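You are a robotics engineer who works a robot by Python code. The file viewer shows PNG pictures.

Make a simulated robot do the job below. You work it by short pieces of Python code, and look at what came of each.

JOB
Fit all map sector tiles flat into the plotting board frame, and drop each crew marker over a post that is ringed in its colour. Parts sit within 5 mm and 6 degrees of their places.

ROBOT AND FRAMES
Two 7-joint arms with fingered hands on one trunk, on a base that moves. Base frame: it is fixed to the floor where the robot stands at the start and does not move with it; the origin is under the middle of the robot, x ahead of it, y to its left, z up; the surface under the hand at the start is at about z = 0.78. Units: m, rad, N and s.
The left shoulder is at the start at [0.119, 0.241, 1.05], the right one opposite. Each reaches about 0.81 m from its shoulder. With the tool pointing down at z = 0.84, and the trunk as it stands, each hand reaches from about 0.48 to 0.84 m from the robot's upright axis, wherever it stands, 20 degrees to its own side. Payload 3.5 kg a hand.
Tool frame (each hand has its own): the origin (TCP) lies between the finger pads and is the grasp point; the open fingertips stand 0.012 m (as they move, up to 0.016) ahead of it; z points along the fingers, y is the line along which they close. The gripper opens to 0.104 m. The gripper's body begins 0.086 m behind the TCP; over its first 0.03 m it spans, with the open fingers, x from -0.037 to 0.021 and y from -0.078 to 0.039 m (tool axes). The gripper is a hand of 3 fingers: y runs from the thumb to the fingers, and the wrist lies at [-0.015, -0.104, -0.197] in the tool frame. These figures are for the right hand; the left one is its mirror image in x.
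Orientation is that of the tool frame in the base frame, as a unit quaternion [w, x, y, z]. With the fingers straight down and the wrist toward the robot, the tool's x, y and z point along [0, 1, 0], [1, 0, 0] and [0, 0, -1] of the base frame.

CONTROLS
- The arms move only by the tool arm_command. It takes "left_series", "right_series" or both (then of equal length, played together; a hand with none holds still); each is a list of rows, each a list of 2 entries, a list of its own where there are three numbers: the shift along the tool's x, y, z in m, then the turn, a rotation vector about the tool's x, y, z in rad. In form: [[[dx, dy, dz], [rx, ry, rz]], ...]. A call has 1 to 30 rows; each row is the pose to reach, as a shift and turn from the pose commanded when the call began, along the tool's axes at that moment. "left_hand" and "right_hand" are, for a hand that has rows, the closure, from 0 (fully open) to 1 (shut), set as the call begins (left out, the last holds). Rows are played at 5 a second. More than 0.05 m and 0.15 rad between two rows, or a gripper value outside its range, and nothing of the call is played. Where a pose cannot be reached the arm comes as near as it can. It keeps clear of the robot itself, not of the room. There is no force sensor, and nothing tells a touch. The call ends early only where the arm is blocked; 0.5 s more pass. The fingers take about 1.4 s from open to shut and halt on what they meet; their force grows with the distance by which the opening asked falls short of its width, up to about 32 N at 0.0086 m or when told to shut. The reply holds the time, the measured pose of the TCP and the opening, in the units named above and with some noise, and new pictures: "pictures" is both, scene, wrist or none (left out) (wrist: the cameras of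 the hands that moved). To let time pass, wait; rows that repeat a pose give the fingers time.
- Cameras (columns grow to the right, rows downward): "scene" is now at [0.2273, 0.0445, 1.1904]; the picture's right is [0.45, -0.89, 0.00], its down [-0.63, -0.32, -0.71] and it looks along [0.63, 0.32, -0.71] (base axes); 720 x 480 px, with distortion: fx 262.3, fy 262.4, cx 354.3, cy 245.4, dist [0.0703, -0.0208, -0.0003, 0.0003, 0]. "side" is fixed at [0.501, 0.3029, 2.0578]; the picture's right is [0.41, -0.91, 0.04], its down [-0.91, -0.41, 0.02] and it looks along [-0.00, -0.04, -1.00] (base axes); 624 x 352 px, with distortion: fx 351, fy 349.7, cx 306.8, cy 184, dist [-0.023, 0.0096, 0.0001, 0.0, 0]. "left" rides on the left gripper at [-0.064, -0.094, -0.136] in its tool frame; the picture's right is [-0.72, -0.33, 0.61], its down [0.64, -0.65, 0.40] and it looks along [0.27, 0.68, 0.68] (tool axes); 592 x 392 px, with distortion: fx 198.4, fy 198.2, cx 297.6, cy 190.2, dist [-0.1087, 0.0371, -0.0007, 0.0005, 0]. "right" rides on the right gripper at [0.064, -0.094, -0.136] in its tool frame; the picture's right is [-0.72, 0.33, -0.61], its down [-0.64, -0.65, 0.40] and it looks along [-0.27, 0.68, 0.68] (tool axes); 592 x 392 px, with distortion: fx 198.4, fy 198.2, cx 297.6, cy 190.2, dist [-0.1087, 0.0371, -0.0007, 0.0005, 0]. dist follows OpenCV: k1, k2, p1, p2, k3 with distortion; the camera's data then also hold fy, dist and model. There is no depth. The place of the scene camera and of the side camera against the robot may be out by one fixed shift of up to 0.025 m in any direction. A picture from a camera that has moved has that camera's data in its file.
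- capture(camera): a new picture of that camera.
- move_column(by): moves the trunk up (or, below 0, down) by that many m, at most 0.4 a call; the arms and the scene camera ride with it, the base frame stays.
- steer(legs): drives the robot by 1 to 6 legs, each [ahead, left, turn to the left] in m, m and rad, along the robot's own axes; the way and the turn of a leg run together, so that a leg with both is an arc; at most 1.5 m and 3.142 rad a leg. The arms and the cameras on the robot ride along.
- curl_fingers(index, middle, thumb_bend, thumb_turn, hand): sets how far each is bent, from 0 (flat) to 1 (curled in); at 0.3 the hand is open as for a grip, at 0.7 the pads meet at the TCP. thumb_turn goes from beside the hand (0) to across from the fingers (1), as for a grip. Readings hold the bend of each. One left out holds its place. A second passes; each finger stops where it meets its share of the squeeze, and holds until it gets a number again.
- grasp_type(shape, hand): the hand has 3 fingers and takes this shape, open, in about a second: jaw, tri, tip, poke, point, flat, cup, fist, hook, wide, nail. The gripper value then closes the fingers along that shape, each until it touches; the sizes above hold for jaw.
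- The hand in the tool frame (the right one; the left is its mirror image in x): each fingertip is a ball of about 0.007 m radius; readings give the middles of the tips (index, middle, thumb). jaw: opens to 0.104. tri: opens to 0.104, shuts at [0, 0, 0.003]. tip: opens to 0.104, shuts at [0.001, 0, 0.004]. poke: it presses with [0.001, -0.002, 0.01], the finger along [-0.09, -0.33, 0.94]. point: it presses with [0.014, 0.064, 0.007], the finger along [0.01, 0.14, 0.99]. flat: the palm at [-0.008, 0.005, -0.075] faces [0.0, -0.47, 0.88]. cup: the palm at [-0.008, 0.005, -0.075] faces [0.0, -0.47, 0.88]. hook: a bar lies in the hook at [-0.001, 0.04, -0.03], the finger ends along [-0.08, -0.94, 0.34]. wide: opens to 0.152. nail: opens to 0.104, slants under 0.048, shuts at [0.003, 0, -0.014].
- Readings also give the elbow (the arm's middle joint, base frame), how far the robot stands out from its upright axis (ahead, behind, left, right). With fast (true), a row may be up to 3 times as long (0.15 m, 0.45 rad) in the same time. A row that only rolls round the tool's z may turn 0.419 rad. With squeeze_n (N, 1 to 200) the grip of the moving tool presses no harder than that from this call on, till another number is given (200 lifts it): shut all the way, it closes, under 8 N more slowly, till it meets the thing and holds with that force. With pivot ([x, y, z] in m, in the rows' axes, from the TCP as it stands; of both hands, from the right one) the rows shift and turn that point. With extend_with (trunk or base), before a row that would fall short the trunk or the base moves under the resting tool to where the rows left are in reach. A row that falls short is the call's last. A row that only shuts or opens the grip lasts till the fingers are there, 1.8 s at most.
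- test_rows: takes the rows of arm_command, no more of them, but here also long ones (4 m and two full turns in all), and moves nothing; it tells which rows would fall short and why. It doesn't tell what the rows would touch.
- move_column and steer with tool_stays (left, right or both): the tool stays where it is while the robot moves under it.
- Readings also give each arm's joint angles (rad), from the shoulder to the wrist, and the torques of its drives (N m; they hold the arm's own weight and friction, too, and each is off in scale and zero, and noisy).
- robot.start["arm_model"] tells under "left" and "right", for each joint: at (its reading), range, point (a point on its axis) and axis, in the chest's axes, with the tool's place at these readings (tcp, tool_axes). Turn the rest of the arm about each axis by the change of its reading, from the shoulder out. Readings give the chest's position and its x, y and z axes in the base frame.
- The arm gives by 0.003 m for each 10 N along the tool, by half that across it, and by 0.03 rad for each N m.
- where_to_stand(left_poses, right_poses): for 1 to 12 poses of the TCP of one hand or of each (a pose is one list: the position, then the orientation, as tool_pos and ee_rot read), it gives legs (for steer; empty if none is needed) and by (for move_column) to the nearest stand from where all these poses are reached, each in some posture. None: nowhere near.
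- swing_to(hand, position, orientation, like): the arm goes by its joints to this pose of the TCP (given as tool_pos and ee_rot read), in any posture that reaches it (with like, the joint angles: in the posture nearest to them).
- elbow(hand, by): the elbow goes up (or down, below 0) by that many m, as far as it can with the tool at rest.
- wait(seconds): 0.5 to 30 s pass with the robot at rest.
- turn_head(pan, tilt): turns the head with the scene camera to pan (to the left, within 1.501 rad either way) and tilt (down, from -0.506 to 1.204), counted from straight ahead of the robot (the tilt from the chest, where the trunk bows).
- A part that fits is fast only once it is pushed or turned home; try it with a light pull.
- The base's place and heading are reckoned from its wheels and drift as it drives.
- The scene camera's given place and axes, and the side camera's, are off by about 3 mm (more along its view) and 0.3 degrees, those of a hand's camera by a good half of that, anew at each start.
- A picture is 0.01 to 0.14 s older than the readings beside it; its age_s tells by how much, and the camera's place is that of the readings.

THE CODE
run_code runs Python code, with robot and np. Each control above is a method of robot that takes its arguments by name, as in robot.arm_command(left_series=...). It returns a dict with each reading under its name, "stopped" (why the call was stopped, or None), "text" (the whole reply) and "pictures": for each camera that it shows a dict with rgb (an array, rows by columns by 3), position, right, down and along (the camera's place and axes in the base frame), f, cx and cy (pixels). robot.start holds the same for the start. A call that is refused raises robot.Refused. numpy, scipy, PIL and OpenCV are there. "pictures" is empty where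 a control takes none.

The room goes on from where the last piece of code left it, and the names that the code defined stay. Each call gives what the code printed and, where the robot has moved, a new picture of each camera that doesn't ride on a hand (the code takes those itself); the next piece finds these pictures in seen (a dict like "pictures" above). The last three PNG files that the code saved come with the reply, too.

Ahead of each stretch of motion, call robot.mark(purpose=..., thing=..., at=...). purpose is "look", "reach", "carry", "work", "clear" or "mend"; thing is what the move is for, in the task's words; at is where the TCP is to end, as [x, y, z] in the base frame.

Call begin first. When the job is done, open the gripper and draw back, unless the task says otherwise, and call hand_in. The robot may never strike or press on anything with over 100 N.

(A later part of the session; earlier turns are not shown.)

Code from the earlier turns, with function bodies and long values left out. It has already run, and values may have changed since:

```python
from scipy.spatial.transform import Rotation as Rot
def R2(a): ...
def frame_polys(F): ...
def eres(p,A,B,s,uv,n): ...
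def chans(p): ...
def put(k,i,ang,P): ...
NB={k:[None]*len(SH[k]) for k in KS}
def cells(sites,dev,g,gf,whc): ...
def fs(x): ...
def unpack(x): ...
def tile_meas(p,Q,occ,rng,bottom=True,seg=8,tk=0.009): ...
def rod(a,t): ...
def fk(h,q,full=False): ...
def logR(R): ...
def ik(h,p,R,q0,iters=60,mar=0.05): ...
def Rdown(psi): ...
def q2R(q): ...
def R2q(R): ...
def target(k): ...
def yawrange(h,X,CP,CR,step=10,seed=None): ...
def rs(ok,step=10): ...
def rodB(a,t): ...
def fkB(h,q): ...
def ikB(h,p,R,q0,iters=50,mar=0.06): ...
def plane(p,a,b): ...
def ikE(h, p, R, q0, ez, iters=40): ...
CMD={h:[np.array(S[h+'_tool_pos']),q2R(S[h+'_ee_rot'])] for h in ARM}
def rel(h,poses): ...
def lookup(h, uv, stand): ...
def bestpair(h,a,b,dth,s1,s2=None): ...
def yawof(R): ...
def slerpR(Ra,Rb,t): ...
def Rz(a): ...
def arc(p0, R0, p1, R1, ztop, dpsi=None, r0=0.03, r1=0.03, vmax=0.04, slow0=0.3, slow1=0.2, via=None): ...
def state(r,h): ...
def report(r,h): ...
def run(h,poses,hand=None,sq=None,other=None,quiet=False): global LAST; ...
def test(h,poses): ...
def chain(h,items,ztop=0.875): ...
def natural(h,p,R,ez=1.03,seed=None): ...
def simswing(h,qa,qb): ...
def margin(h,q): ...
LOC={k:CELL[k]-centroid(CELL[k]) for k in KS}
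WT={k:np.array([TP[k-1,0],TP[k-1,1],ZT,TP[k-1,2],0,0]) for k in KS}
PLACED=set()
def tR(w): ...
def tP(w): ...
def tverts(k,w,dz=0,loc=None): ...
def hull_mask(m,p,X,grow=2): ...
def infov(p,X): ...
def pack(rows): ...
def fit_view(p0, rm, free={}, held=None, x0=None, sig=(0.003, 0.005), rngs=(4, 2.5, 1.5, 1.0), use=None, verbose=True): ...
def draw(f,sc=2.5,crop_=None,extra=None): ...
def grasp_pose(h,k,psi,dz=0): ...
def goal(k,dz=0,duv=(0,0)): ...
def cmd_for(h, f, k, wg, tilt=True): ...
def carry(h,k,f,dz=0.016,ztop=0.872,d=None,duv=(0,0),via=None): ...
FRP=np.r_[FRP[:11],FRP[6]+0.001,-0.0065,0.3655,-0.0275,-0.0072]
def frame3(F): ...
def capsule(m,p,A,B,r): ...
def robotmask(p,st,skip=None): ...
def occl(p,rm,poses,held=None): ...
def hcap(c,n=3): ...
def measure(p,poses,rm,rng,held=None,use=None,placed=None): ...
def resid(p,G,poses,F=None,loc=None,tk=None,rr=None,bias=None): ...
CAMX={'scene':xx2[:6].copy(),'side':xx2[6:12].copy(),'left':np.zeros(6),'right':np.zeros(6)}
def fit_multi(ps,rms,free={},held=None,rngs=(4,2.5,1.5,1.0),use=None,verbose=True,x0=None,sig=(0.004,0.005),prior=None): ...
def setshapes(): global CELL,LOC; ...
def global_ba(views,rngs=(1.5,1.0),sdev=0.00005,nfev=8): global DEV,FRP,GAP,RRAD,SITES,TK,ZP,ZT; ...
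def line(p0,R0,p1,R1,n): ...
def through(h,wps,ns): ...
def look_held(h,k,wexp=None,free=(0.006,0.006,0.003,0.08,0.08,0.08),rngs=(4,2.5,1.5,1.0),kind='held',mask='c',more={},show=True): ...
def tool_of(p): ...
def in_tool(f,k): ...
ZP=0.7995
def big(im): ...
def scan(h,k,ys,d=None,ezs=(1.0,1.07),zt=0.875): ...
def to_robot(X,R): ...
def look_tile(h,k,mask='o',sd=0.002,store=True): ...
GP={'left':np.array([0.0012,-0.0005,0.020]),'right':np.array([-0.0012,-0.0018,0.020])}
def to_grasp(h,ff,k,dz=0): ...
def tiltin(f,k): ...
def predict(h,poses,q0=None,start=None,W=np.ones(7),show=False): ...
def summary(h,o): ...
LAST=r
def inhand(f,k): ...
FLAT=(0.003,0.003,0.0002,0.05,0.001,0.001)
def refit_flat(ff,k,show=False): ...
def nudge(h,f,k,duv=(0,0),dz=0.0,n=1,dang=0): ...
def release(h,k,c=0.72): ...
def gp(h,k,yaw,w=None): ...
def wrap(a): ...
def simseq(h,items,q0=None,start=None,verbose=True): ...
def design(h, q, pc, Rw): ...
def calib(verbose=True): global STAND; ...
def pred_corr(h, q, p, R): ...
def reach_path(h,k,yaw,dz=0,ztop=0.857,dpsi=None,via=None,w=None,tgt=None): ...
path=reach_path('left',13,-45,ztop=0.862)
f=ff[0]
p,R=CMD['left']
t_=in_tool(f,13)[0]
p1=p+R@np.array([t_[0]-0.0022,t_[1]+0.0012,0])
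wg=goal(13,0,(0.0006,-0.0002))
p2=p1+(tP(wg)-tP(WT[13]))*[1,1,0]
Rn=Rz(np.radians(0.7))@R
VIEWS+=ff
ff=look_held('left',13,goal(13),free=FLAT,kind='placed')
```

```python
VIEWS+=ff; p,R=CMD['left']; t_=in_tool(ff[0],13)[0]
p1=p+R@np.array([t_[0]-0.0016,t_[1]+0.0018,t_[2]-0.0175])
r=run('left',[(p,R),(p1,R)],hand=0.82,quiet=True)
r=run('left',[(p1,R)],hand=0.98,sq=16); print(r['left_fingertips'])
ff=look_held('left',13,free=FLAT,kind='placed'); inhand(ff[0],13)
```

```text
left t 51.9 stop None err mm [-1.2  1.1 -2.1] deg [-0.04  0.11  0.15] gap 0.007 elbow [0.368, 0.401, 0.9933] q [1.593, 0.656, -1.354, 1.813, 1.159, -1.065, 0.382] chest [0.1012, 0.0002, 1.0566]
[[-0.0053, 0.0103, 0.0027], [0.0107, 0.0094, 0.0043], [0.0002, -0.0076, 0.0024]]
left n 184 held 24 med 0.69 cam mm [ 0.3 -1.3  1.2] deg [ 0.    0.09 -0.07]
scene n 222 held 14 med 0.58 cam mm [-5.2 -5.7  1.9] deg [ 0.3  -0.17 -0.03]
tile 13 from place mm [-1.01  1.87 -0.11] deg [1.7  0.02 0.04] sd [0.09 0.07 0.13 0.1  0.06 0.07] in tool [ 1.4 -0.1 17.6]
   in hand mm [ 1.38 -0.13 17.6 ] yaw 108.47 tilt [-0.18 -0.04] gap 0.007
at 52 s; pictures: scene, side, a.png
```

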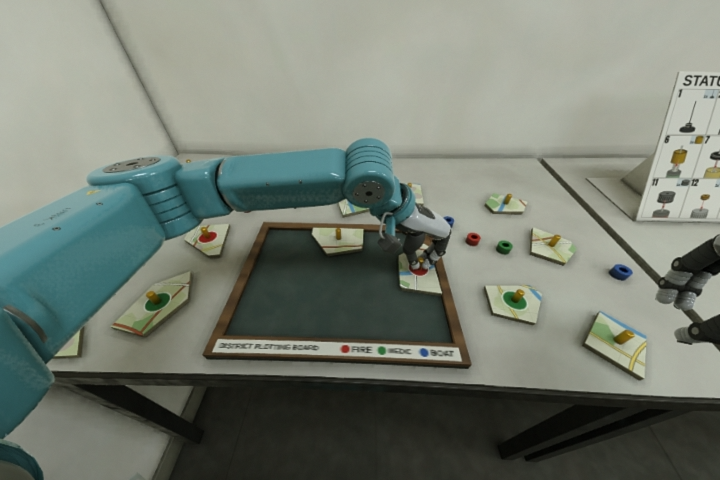

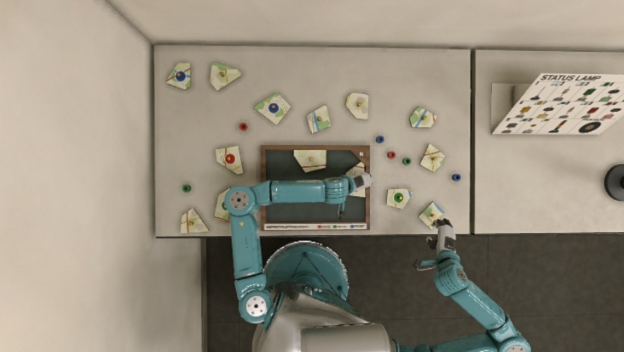

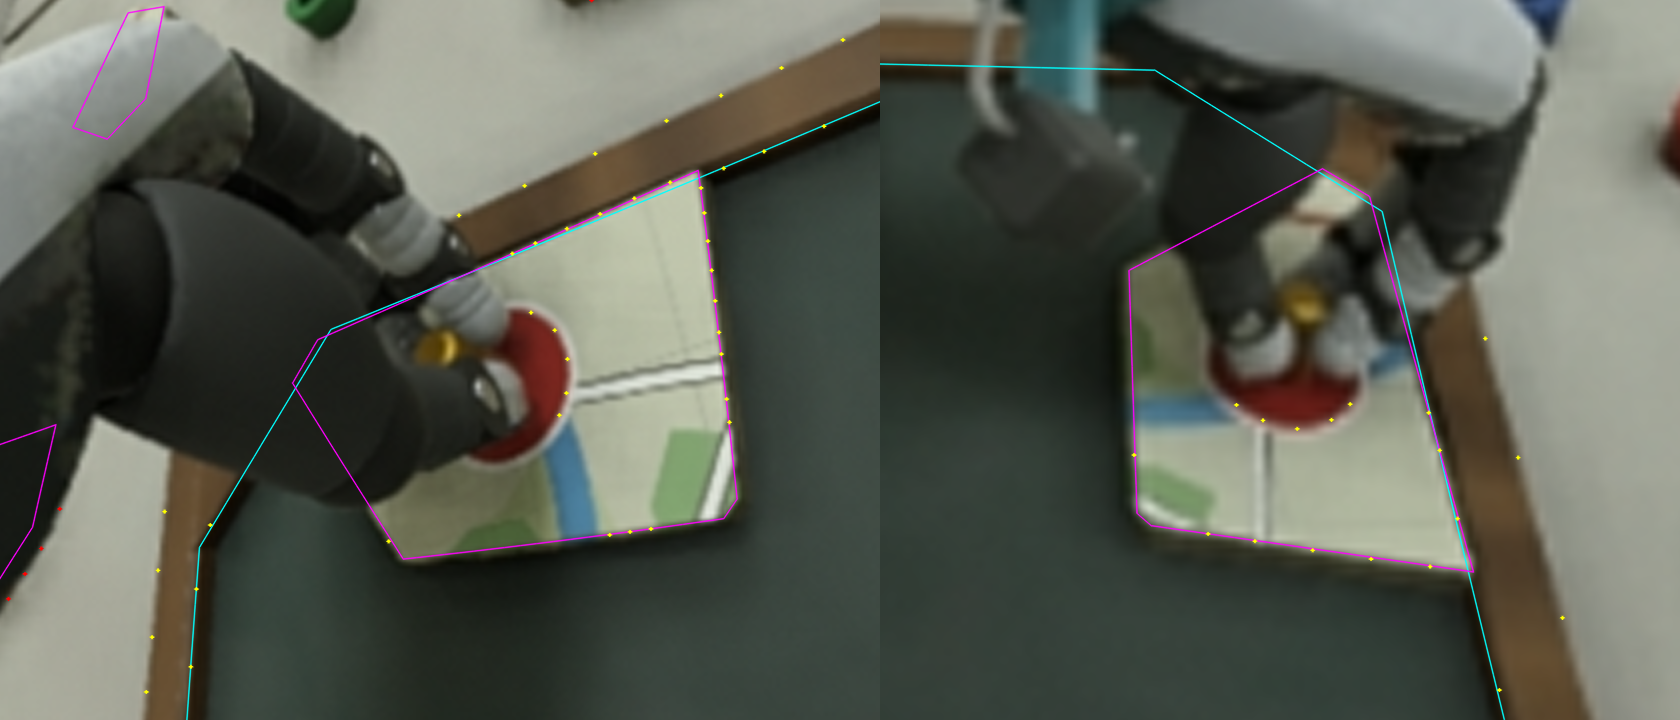

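```python
VIEWS+=ff
r=nudge('left',ff[0],13,(0.0005,-0.0001),dz=0.0003,n=2)
ff=look_held('left',13,goal(13),free=FLAT,kind='placed'); inhand(ff[0],13)
```

```text
left t 52.6 stop None err mm [-1.   0.2 -1. ] deg [-0.07 -0.15  0.  ] gap 0.0057 elbow [0.3689, 0.3985, 0.9925] q [1.593, 0.653, -1.353, 1.805, 1.182, -1.058, 0.34] chest [0.1012, 0.0002, 1.0566]
left n 178 held 23 med 0.67 cam mm [-0.9 -2.   0.4] deg [-0.04  0.1  -0.12]
scene n 220 held 14 med 0.54 cam mm [-5.2 -5.8  1.9] deg [ 0.3  -0.16 -0.02]
tile 13 from place mm [ 0.63  0.3  -0.15] deg [-0.01  0.    0.06] sd [0.12 0.08 0.17 0.12 0.06 0.1 ] in tool [ 1.7 -0.5 18.5]
   in hand mm [ 1.68 -0.53 18.48] yaw 108.33 tilt [-0.12  0.06] gap 0.0057
at 53 s; pictures: scene, side, a.png
```

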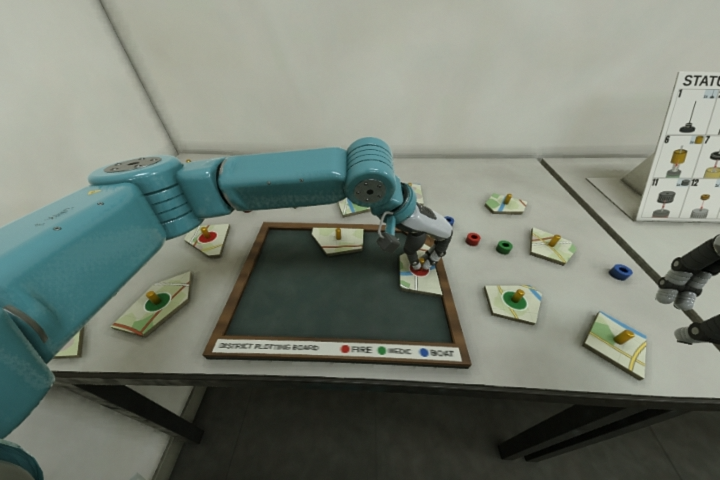

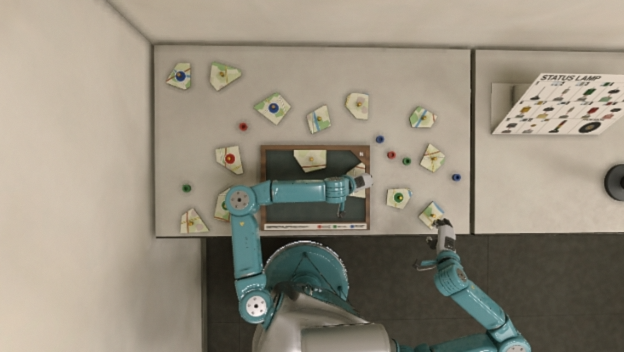

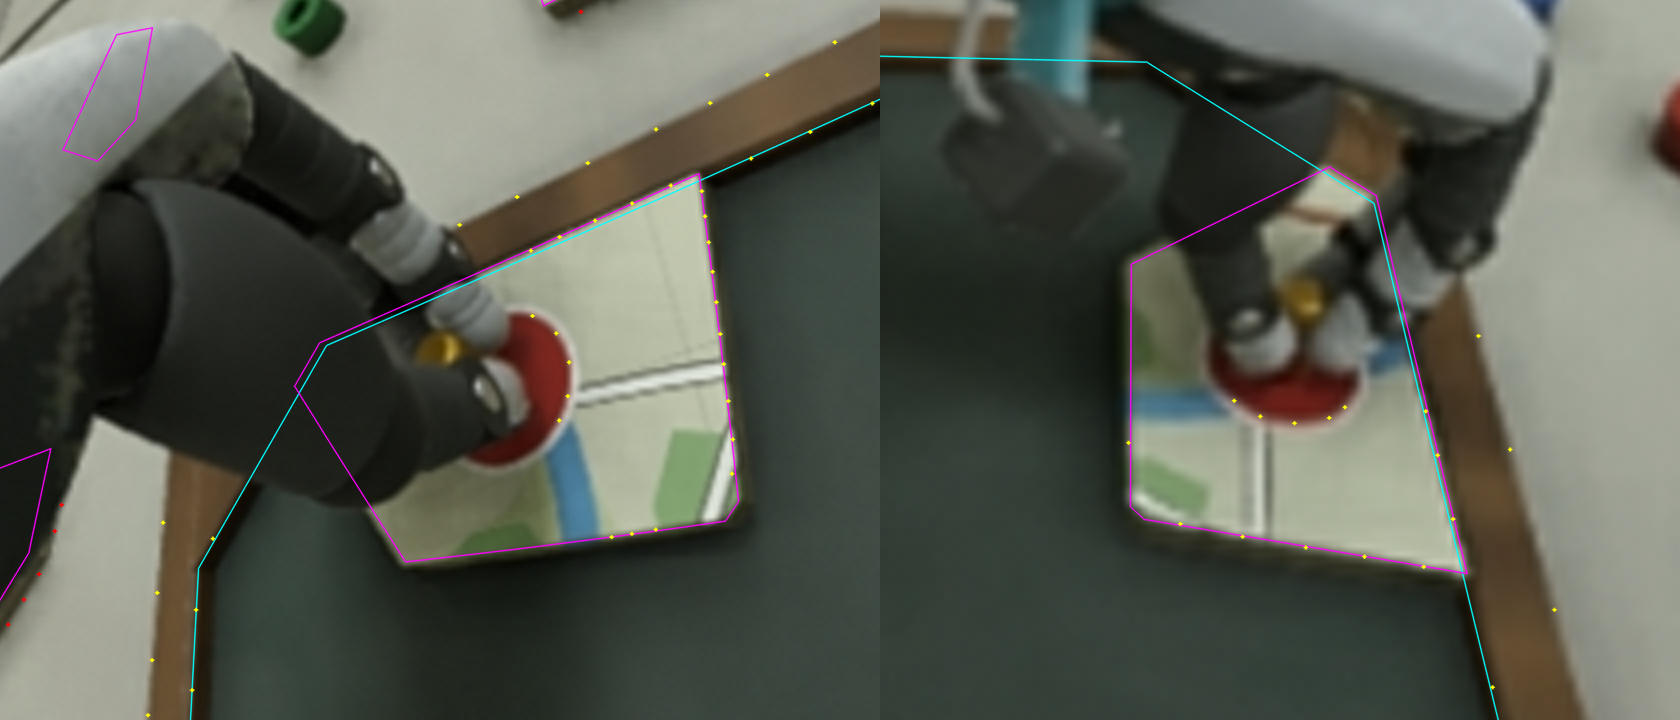

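```python
VIEWS+=ff; ff=release('left',13)
```

```text
left n 173 held 24 med 0.57 cam mm [-1.1 -2.1  0.4] deg [-0.03  0.06 -0.11]
scene n 223 held 12 med 0.53 cam mm [-5.3 -5.8  1.9] deg [ 0.3  -0.17 -0.03]
tile 13 from place mm [-0.17 -0.03 -0.13] deg [ 0.51 -0.   -0.01] sd [0.1  0.07 0.14 0.11 0.06 0.06] in tool [ 1.7 -1.5 18.6]
at 54 s; pictures: scene, side, a.png
```

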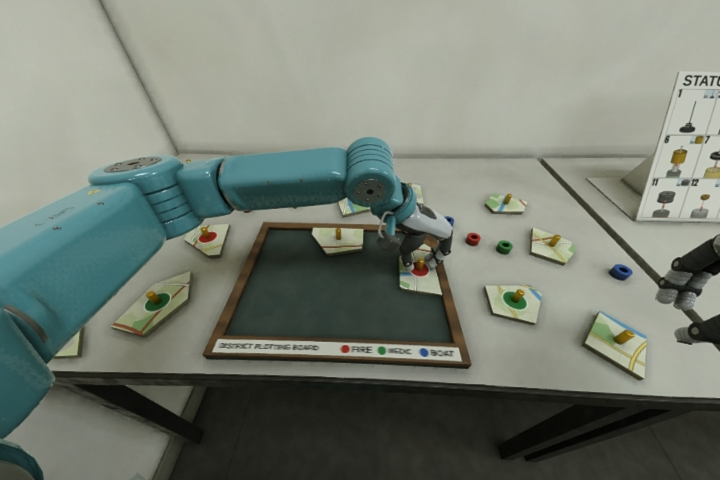

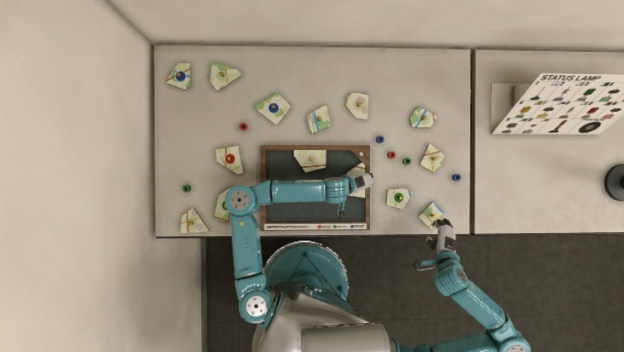

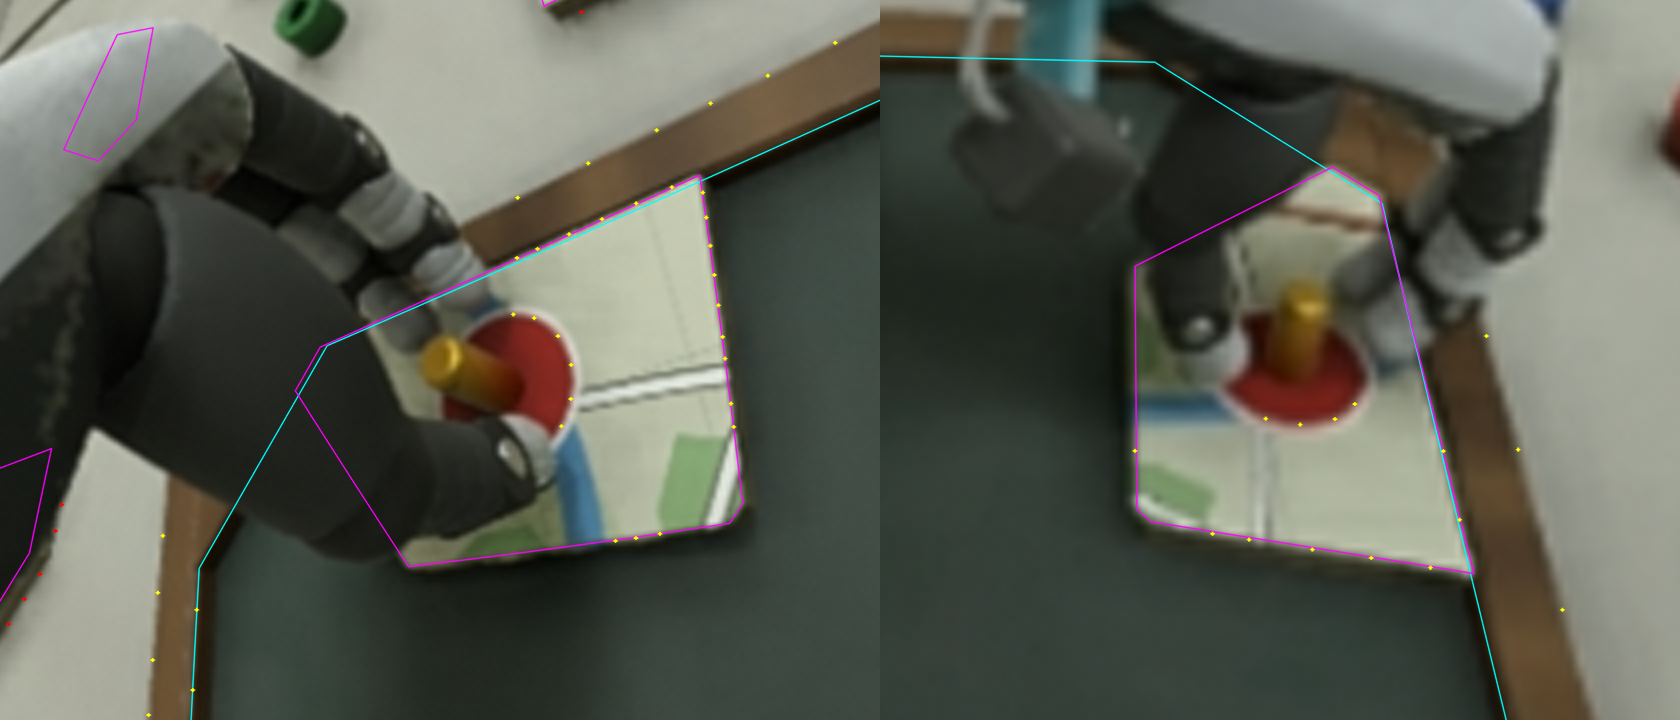

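```python
VIEWS+=ff; calib(); GP['left']=np.array([0.0016,-0.0013,0.0175])
path=reach_path('left',9,-30,ztop=0.86); tt=test('left',path); print(tt); assert tt.startswith('every')
robot.mark(purpose='reach',thing='map sector tile 9 (green ring, north-east)',at=[float(x) for x in path[-1][0]])
r=run('left',path); ff=look_tile('left',9,'o')
```

```text
left 16 rms 0.69 dq mrad [-1.1 -0.3  2.5  0.8  0.4 -1.2 -1.5] mount [ 1.1  2.  -0.1] world [-2.1 -1.5  0.2]
right 6 rms 0.55 dq mrad [ 0.4 -2.   2.2 -1.3 -0.3  0.4  1.4] mount [ 0.3  1.1 -0. ] world [-0.5  2.6  0.2]
reach 9 17 corr [-0.5 -1.5  0.2] margin 0.11 (j4 row 9/17) q4min 1.81 |q6|min 0.79 q2max 2.26 elbow z 1.000..1.080 u -0.47..-0.21 wrist u -0.39 qend [ 1.66  2.24 -1.66  2.21  1.99 -0.79 -0.8 ]
every row is in reach
left t 57.8 stop None err mm [-1.6 -0.9 -1.1] deg [-0.04 -0.16 -0.25] gap 0.0282 elbow [-0.0468, 0.4928, 1.0759] q [1.676, 2.251, -1.674, 2.211, 1.986, -0.799, -0.808] chest [0.1013, 0.0002, 1.0562]
left n 67 held 0 med 0.71 cam mm [-1.2 -3.2 -0.3] deg [ 0.07 -0.07 -0.04]
scene n 344 held 0 med 0.56 cam mm [-5.2 -5.8  1.9] deg [ 0.31 -0.17 -0.03]
tile update mm [-0.2 -0. ] -0.15 post in tool [ 3.6 -1.  15.9] tool - cmd [-1.9 -2.9 -1.6]
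at 58 s; pictures: scene, side, a.png
```

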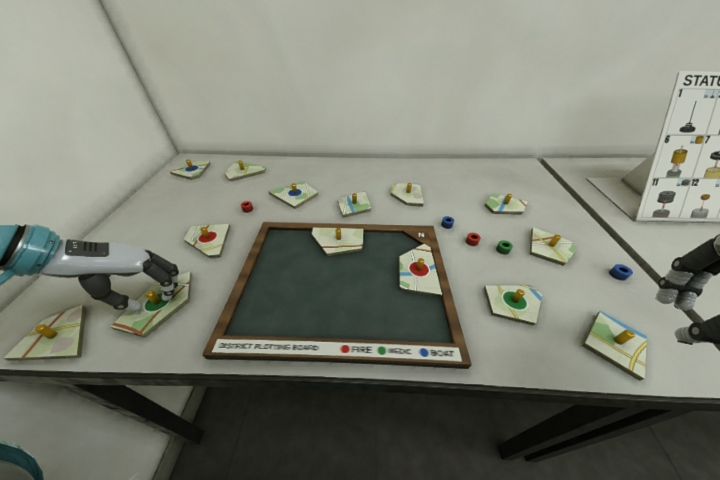

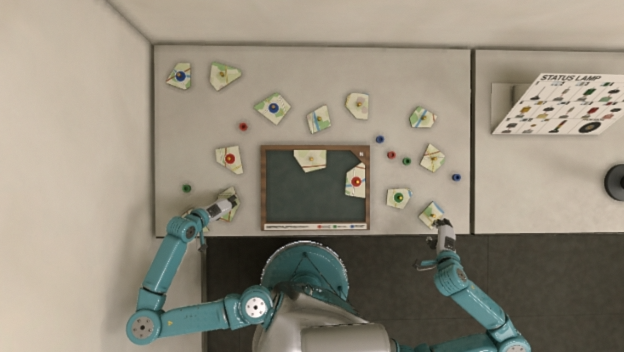

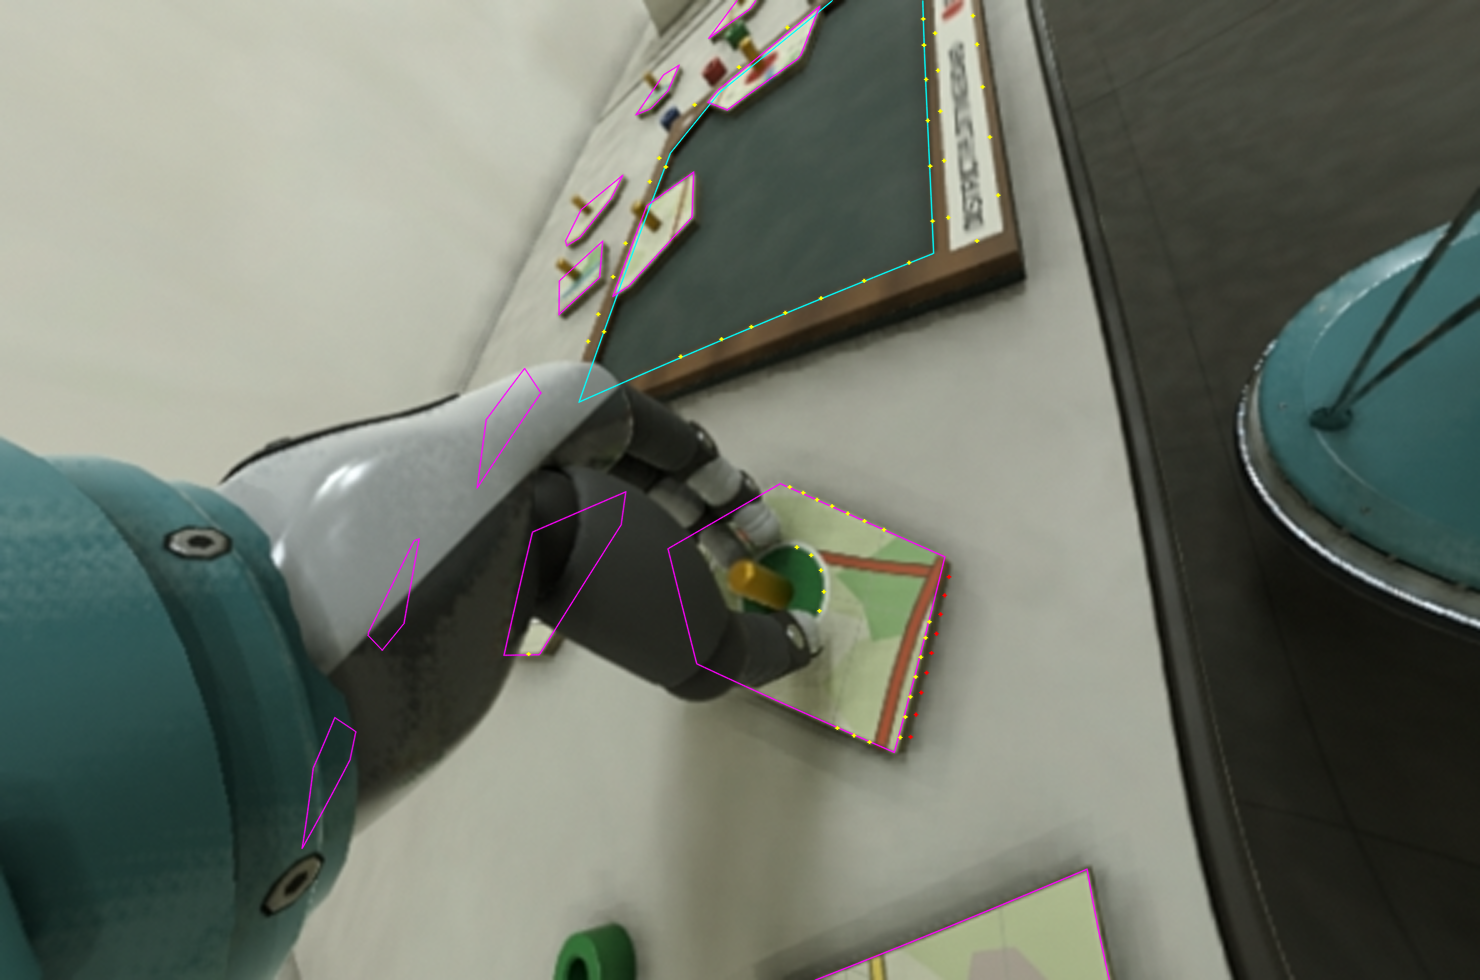

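```python
def grip(h,k,ff,c=0.985,sq=16):
    p,R=CMD[h]; e=in_tool(ff[0],k)[0]-GP[h]
    if abs(e[0])>0.0009 or abs(e[1])>0.0013 or abs(e[2])>0.002: p=p+R@e; run(h,[(p,R)],hand=0.84,quiet=True)
    r=run(h,[(p,R)],hand=c,sq=sq); print(r[h+'_fingertips'])
    w0=WT[k].copy(); g=look_held(h,k,free=(0.003,0.003,0.0003,0.08,0.004,0.004),kind='table'); d=WT[k]-w0; print('   moved',(d[:3]*1000).round(1),np.degrees(d[3:]).round(2)); inhand(g[0],k); VIEWS.extend(g); return g
ff=grip('left',9,ff)
```

```text
left t 60.0 stop None err mm [-1.3 -1.3 -2.2] deg [ 0.11 -0.2  -0.25] gap 0.0048 elbow [-0.0459, 0.4934, 1.0775] q [1.674, 2.243, -1.663, 2.204, 1.988, -0.805, -0.803] chest [0.1013, 0.0002, 1.0562]
[[-0.0062, 0.0035, 0.0019], [0.0121, 0.0103, 0.0043], [-0.0021, -0.0054, 0.0017]]
left n 61 held 23 med 0.64 cam mm [-1.4 -2.   0.3] deg [ 0.07 -0.13 -0.07]
scene n 338 held 22 med 0.54 cam mm [-5.3 -5.8  1.8] deg [ 0.31 -0.17 -0.03]
tile 9 from place mm [-412.86 -160.16   -7.84] deg [79.85 -0.44 -0.71] sd [0.17 0.15 0.2  0.15 0.24 0.21] in tool [ 2.9  0.2 17.4]
   moved [1.3 3.3 0.6] [ 2.07 -0.44 -0.71]
   in hand mm [ 2.87  0.19 17.37] yaw 45.45 tilt [ 0.88 -0.07] gap 0.0048
at 60 s; pictures: scene, side, a.png
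```

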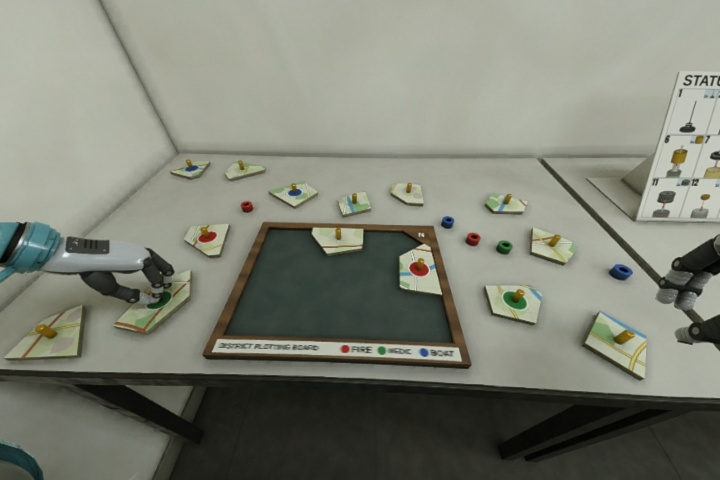

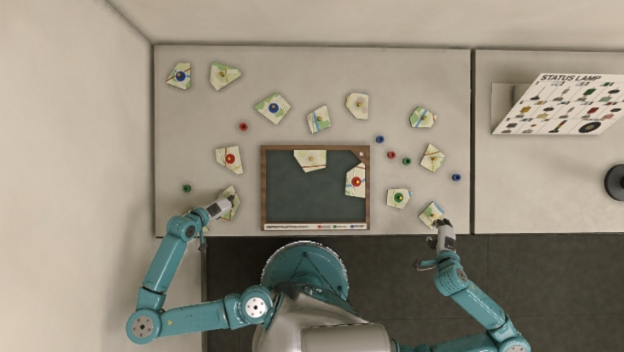

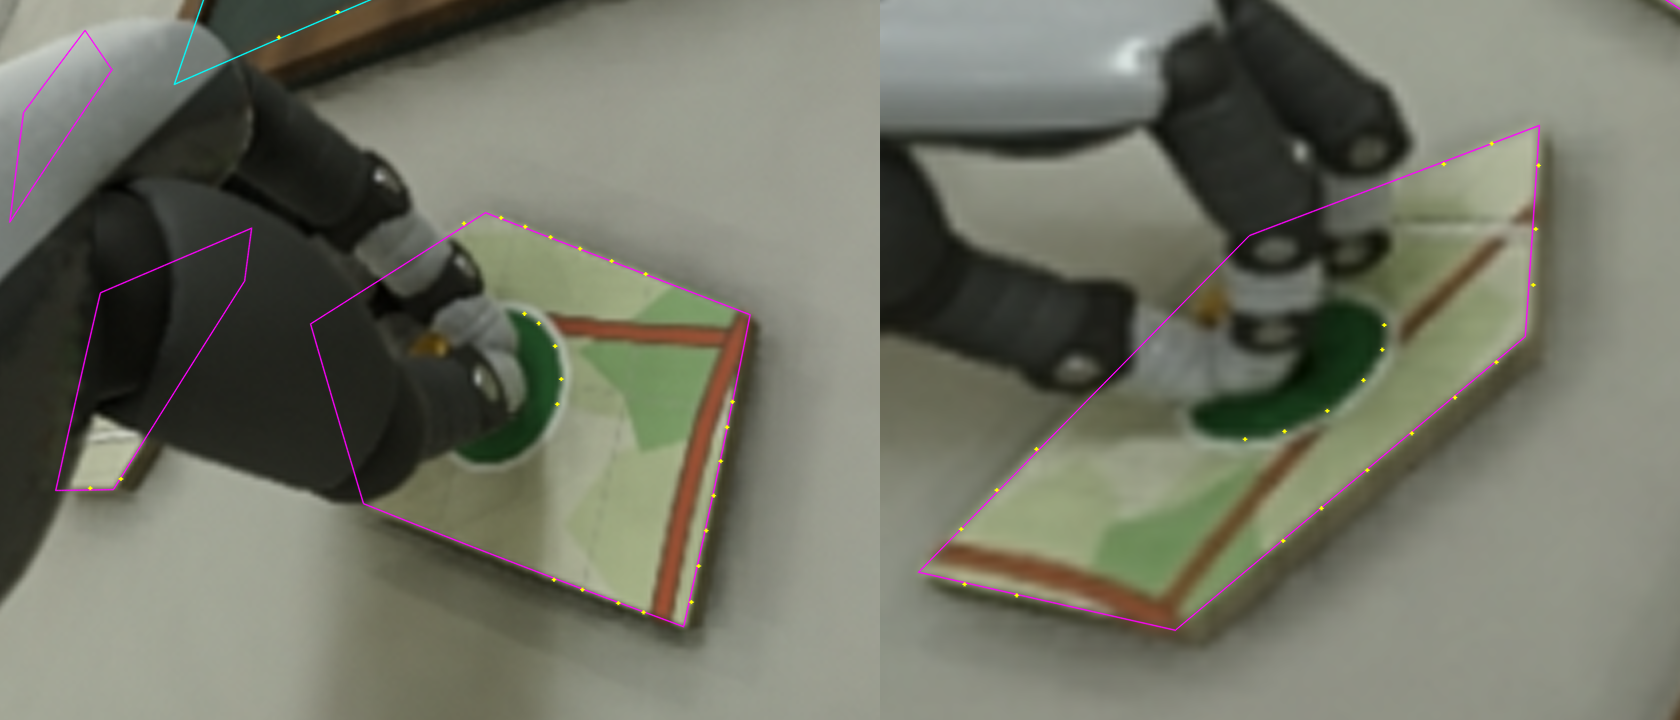

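```python
wg,path=carry('left',9,ff[0],dz=0.016,ztop=0.872)
robot.mark(purpose='carry',thing='map sector tile 9',at=[float(x) for x in path[-1][0]-[0,0,0.016]])
p,R=CMD['left']; r=run('left',[(p+[0,0,0.007],R),(p+[0,0,0.02],R)]); print(r['left_fingertips'])
w=WT[9].copy(); w[2]+=0.02; ff=look_held('left',9,w,rngs=(6,4,2,1.2,1.0)); inhand(ff[0],9)
```

```text
left t 60.9 stop None err mm [ 0.4  2.4 -0.5] deg [ 0.06 -0.1  -0.25] gap 0.0049 elbow [-0.0477, 0.4926, 1.0805] q [1.67, 2.257, -1.587, 2.206, 2.019, -0.864, -0.784] chest [0.1014, 0.0003, 1.0562]
[[-0.0046, 0.0035, 0.0009], [0.0108, 0.0114, 0.0047], [-0.0011, -0.0057, 0.0024]]
left n 77 held 23 med 0.51 cam mm [-0.9 -3.1 -0.1] deg [-0.01 -0.07 -0.17]
scene n 339 held 23 med 0.57 cam mm [-5.3 -5.8  1.8] deg [ 0.31 -0.18 -0.03]
tile 9 from place mm [-415.5  -159.74   12.74] deg [78.99 -4.95  1.46] sd [0.15 0.14 0.18 0.16 0.25 0.23] in tool [ 2.9 -1.3 17.4]
   in hand mm [ 2.92 -1.31 17.38] yaw 46.31 tilt [3.22 4.25] gap 0.0049
at 61 s; pictures: scene, side, a.png
```

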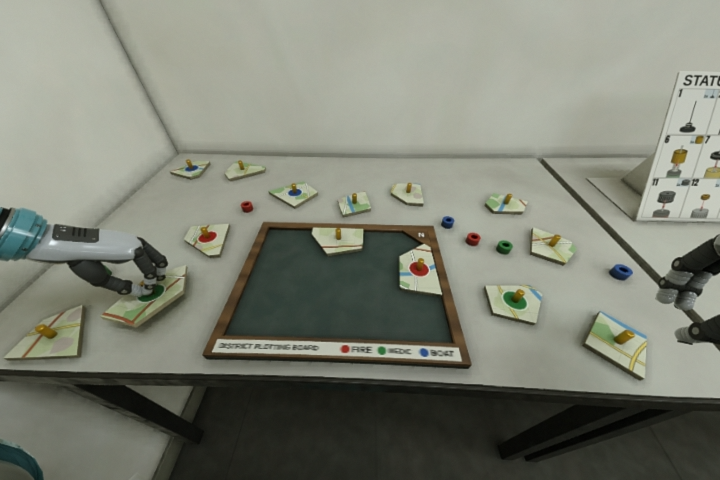

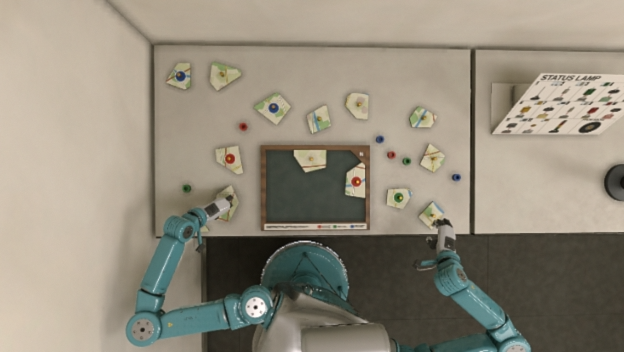

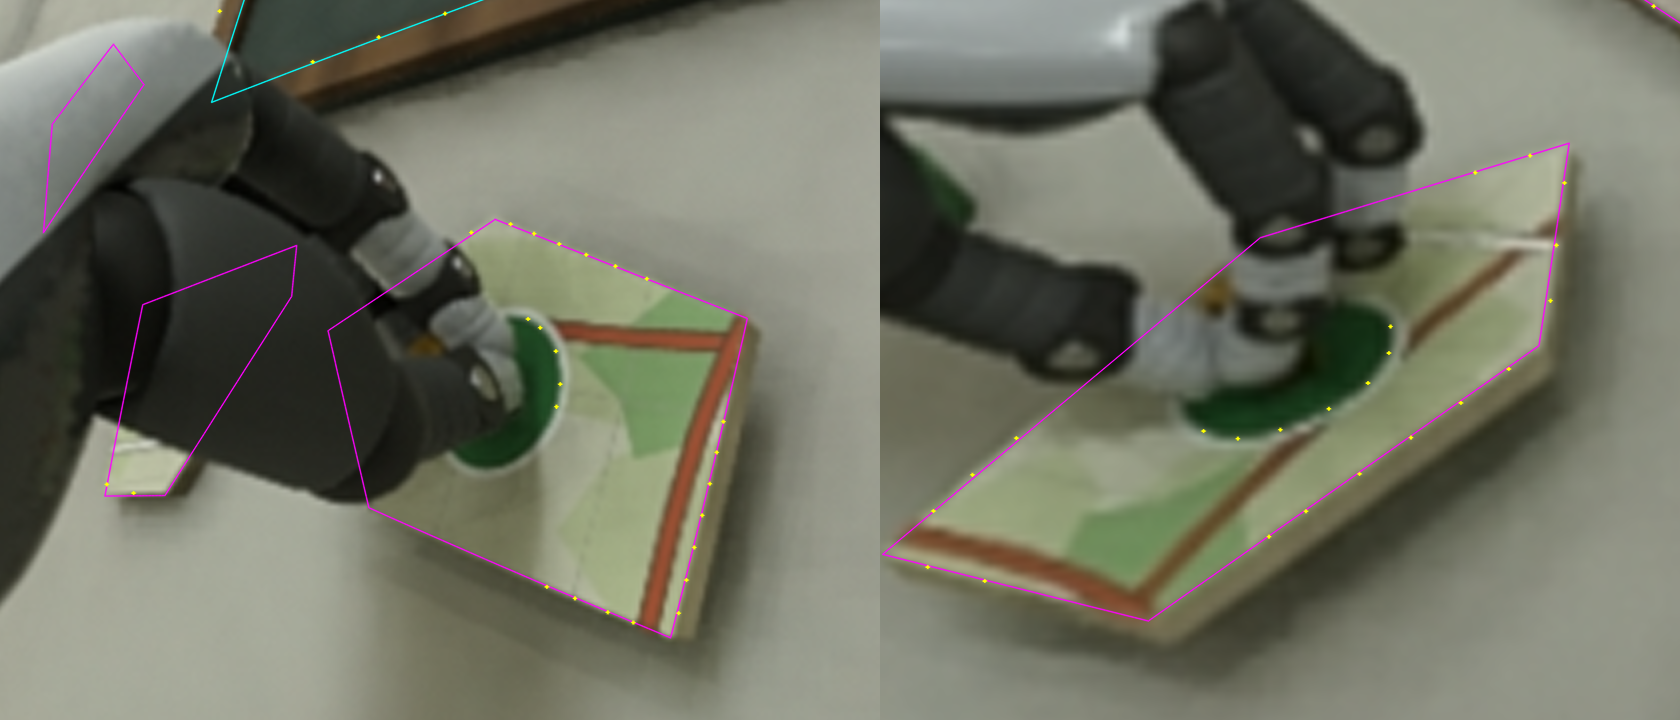

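```python
VIEWS+=ff
def carry(h,k,f,dz=0.015,ztop=0.872,d=None,duv=(0,0),via=None,tilt=None,r0=0.02):
    wg=goal(k,dz,duv); t,Rin,pw,Rw=in_tool(f,k)
    if tilt is not None: 
        n=np.array([np.radians(tilt[0]),np.radians(tilt[1]),-1.]); n/=np.linalg.norm(n); a=np.cross(Rin[:,2],n); Rin=Rot.from_rotvec(a).as_matrix()@Rin
    Rn=tR(wg)@Rin.T; pn=tP(wg)-Rn@t
    if d is None: d=wrap(yawof(Rn)-yawof(CMD[h][1]))
    else: d=np.radians(d); d+=wrap(yawof(Rn)-yawof(CMD[h][1])-d)
    q=predict(h,arc(*CMD[h],pn,Rn,ztop,dpsi=d,via=via))[-1][0]; x,dp=pred_corr(h,q,pn,Rn); CAMX[h]=x
    path=arc(*CMD[h],pn-dp,Rot.from_rotvec(-x[3:]).as_matrix()@Rn,ztop,dpsi=d,r0=r0,r1=0.018,via=via,vmax=0.036); print('carry',k,len(path),'corr',(dp*1000).round(1),summary(h,predict(h,path)))
    tt=test(h,path); assert tt.startswith('every'),tt
    return wg,path
wg,path=carry('left',9,ff[0],dz=0.016,r0=0.012)
r=run('left',path); print(r['left_fingertips']); ff=look_held('left',9,wg,rngs=(7,4,2,1.2,1.0)); inhand(ff[0],9)
```

```text
carry 9 17 corr [-2.3 -3.5  0.4] margin 0.30 (j4 row 2/17) q4min 0.88 |q6|min 0.90 q2max 2.26 elbow z 1.016..1.016 u -0.47..-0.16 wrist u -0.39 qend [ 1.7   0.47 -1.33  0.88  2.08 -1.53 -1.54]
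left t 64.9 stop None err mm [-0.   1.1  1. ] deg [0.07 0.13 0.21] gap 0.0051 elbow [0.3973, 0.3565, 1.016] q [1.707, 0.476, -1.335, 0.89, 2.077, -1.524, -1.527] chest [0.0997, -0.0004, 1.0549]
[[-0.0056, 0.0, -0.0003], [0.0122, 0.0112, 0.0035], [-0.0009, -0.0068, 0.002]]
left n 135 held 20 med 0.61 cam mm [-4.7 -4.3 -0.8] deg [-0.01 -0.05  0.04]
scene n 239 held 17 med 0.45 cam mm [-5.2 -5.8  1.9] deg [ 0.31 -0.16 -0.03]
tile 9 from place mm [-1.   -0.11 16.4 ] deg [ 0.02 -0.04 -0.71] sd [0.16 0.07 0.16 0.18 0.3  0.22] in tool [ 3.5 -1.9 16.9]
   in hand mm [ 3.49 -1.93 16.91] yaw 46.71 tilt [2.69 3.49] gap 0.0051
at 65 s; pictures: scene, side, a.png
```

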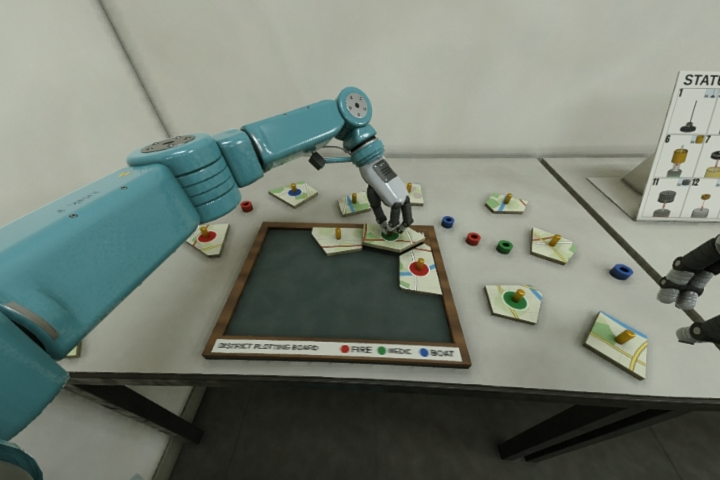

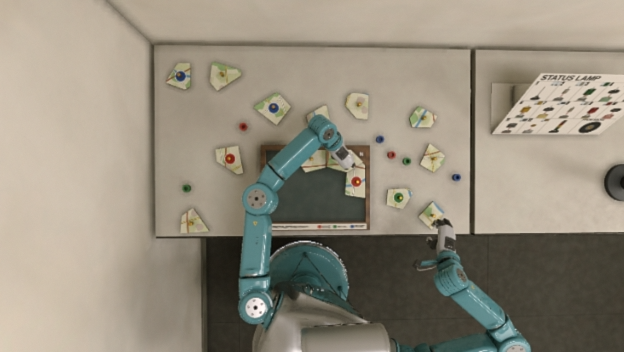

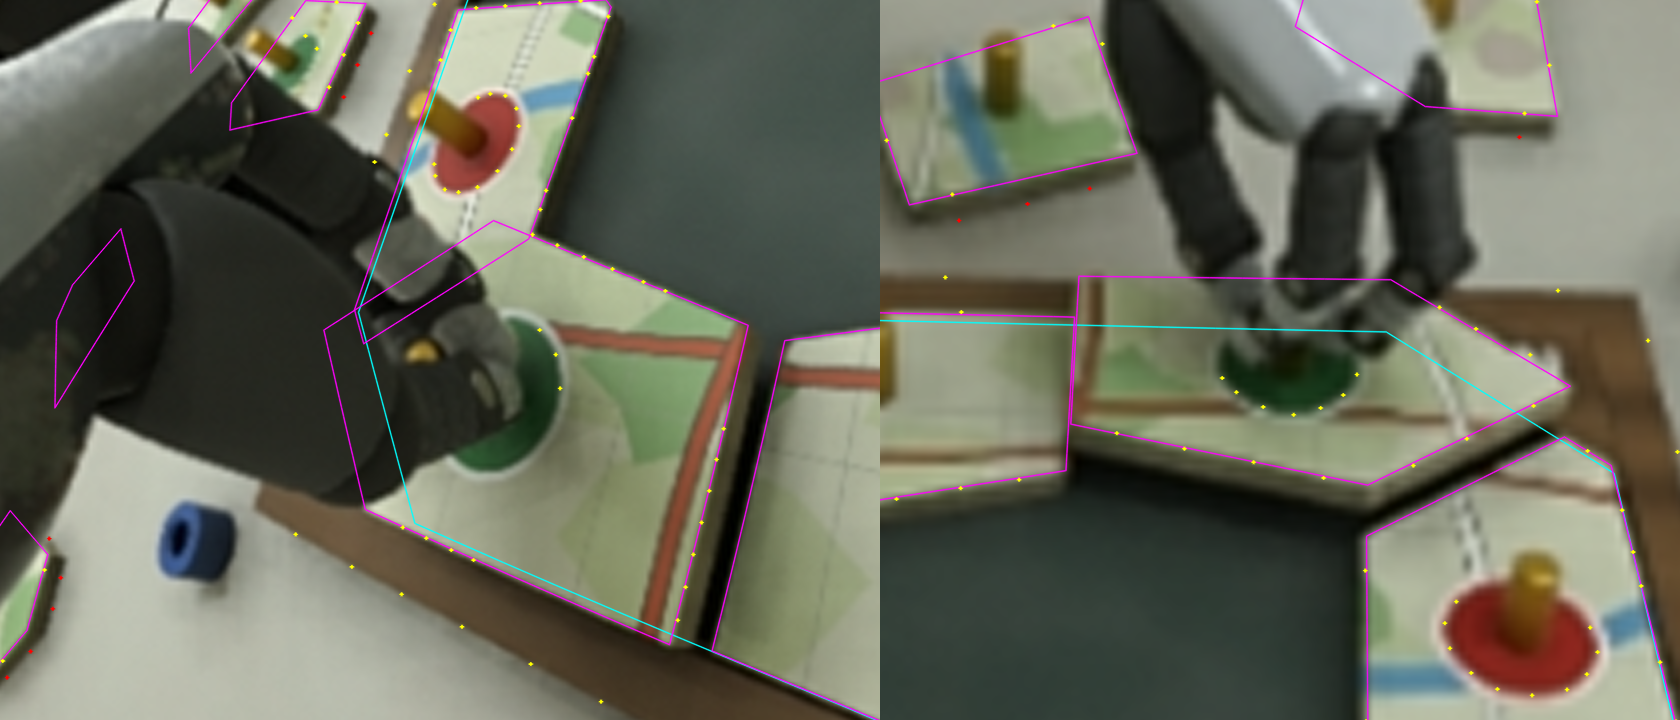

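```python
from scipy.optimize import minimize
def poly2(k,w): return LOC[k]@R2(w[3]).T+w[:2]
def gaps(k,w,poses=None):
    poses=poses or WT; Q=poly2(k,w); inn=frame_polys(FRP)[0]; out=[]
    for i,j in enumerate(NB[k]):
        a,b=Q[i],Q[(i+1)%len(Q)]
        if j<0: A,B=inn[-1-j],inn[(-j)%5]; d=(B-A)/np.linalg.norm(B-A); n=np.array([-d[1],d[0]])
        else:
            Qj=poly2(j,poses[j] if j in PLACED else goal(j)); e=NB[j].index(k); A,B=Qj[(e+1)%len(Qj)],Qj[e]; d=(B-A)/np.linalg.norm(B-A); n=np.array([-d[1],d[0]])
        out.append((j,(a-A)@n,(b-A)@n))
    return out
def best_goal(k,wall=0.0008,verbose=True):
    g0=goal(k)
    def cost(x):
        w=g0+np.array([x[0]*1e-3,x[1]*1e-3,0,x[2]*0.017,0,0]); c=0
        for j,a,b in gaps(k,w):
            for g in (a,b): c+=np.exp(-(g+(wall if j<0 else 0))/0.0006)*(1 if (j<0 or j in PLACED) else 0.5)
        return c+0.003*(x@x)
    x=minimize(cost,np.zeros(3),method='Nelder-Mead',options=dict(xatol=0.01,fatol=1e-6,initial_simplex=np.vstack([np.zeros(3),0.5*np.eye(3)]))).x; w=g0+np.array([x[0]*1e-3,x[1]*1e-3,0,x[2]*0.017,0,0])
    if verbose: print('best goal',x.round(2),[(j,round(a*1e3,1),round(b*1e3,1)) for j,a,b in gaps(k,w)])
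    return w
def showgaps(k): print('   gaps',k,[(j if (j<0 or j in PLACED) else f'({j})',float(round(a*1e3,1)),float(round(b*1e3,1))) for j,a,b in gaps(k,WT[k])])
def lower(h,k,f,wg,zs=(0.012,-0.0003),ns=(2,3),keep=1.2):
    w=f['poses'][k]; wps=[]
    for z in zs:
        x=wg.copy(); x[2]=ZP+z
        if np.degrees(np.hypot(*w[4:]))<keep: x[4:]=w[4:]
        wps.append(cmd_for(h,f,k,x))
    r=run(h,through(h,wps,ns)); x[4:]=0; return x
VIEWS+=ff; wg=best_goal(9); x=lower('left',9,ff[0],wg); ff=look_held('left',9,x); inhand(ff[0],9); showgaps(9); print(LAST['left_fingertips'])
```

```text
best goal [-0.32 -0.18  0.15] [(-4, np.float64(0.8), np.float64(1.0)), (3, np.float64(1.5), np.float64(1.7)), (5, np.float64(1.4), np.float64(1.6)), (13, np.float64(1.8), np.float64(1.4)), (-3, np.float64(0.9), np.float64(1.0))]
left t 66.2 stop None err mm [-0.5 -1.5  0.8] deg [-0.04  0.15 -0.03] gap 0.0056 elbow [0.3978, 0.3519, 1.007] q [1.679, 0.468, -1.332, 0.874, 2.066, -1.508, -1.552] chest [0.0995, -0.0005, 1.0549]
left n 124 held 22 med 0.67 cam mm [-5.  -3.1  0.6] deg [ 0.1  -0.08  0.06]
scene n 233 held 16 med 0.49 cam mm [-5.1 -5.9  1.9] deg [ 0.32 -0.16 -0.02]
tile 9 from place mm [-0.38  0.28  0.95] deg [ 0.06  0.05 -0.9 ] sd [0.14 0.07 0.15 0.17 0.29 0.19] in tool [ 3.9 -2.1 16.7]
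   in hand mm [ 3.86 -2.14 16.66] yaw 46.61 tilt [2.45 3.47] gap 0.0056
   gaps 9 [(-4, 0.3, 0.4), (3, 1.5, 1.6), ('(5)', 1.9, 2.0), (13, 2.2, 1.7), (-3, 0.7, 0.7)]
[[-0.0056, 0.0, -0.0003], [0.0115, 0.0092, 0.0033], [-0.0009, -0.0068, 0.002]]
at 66 s; pictures: scene, side, a.png
```

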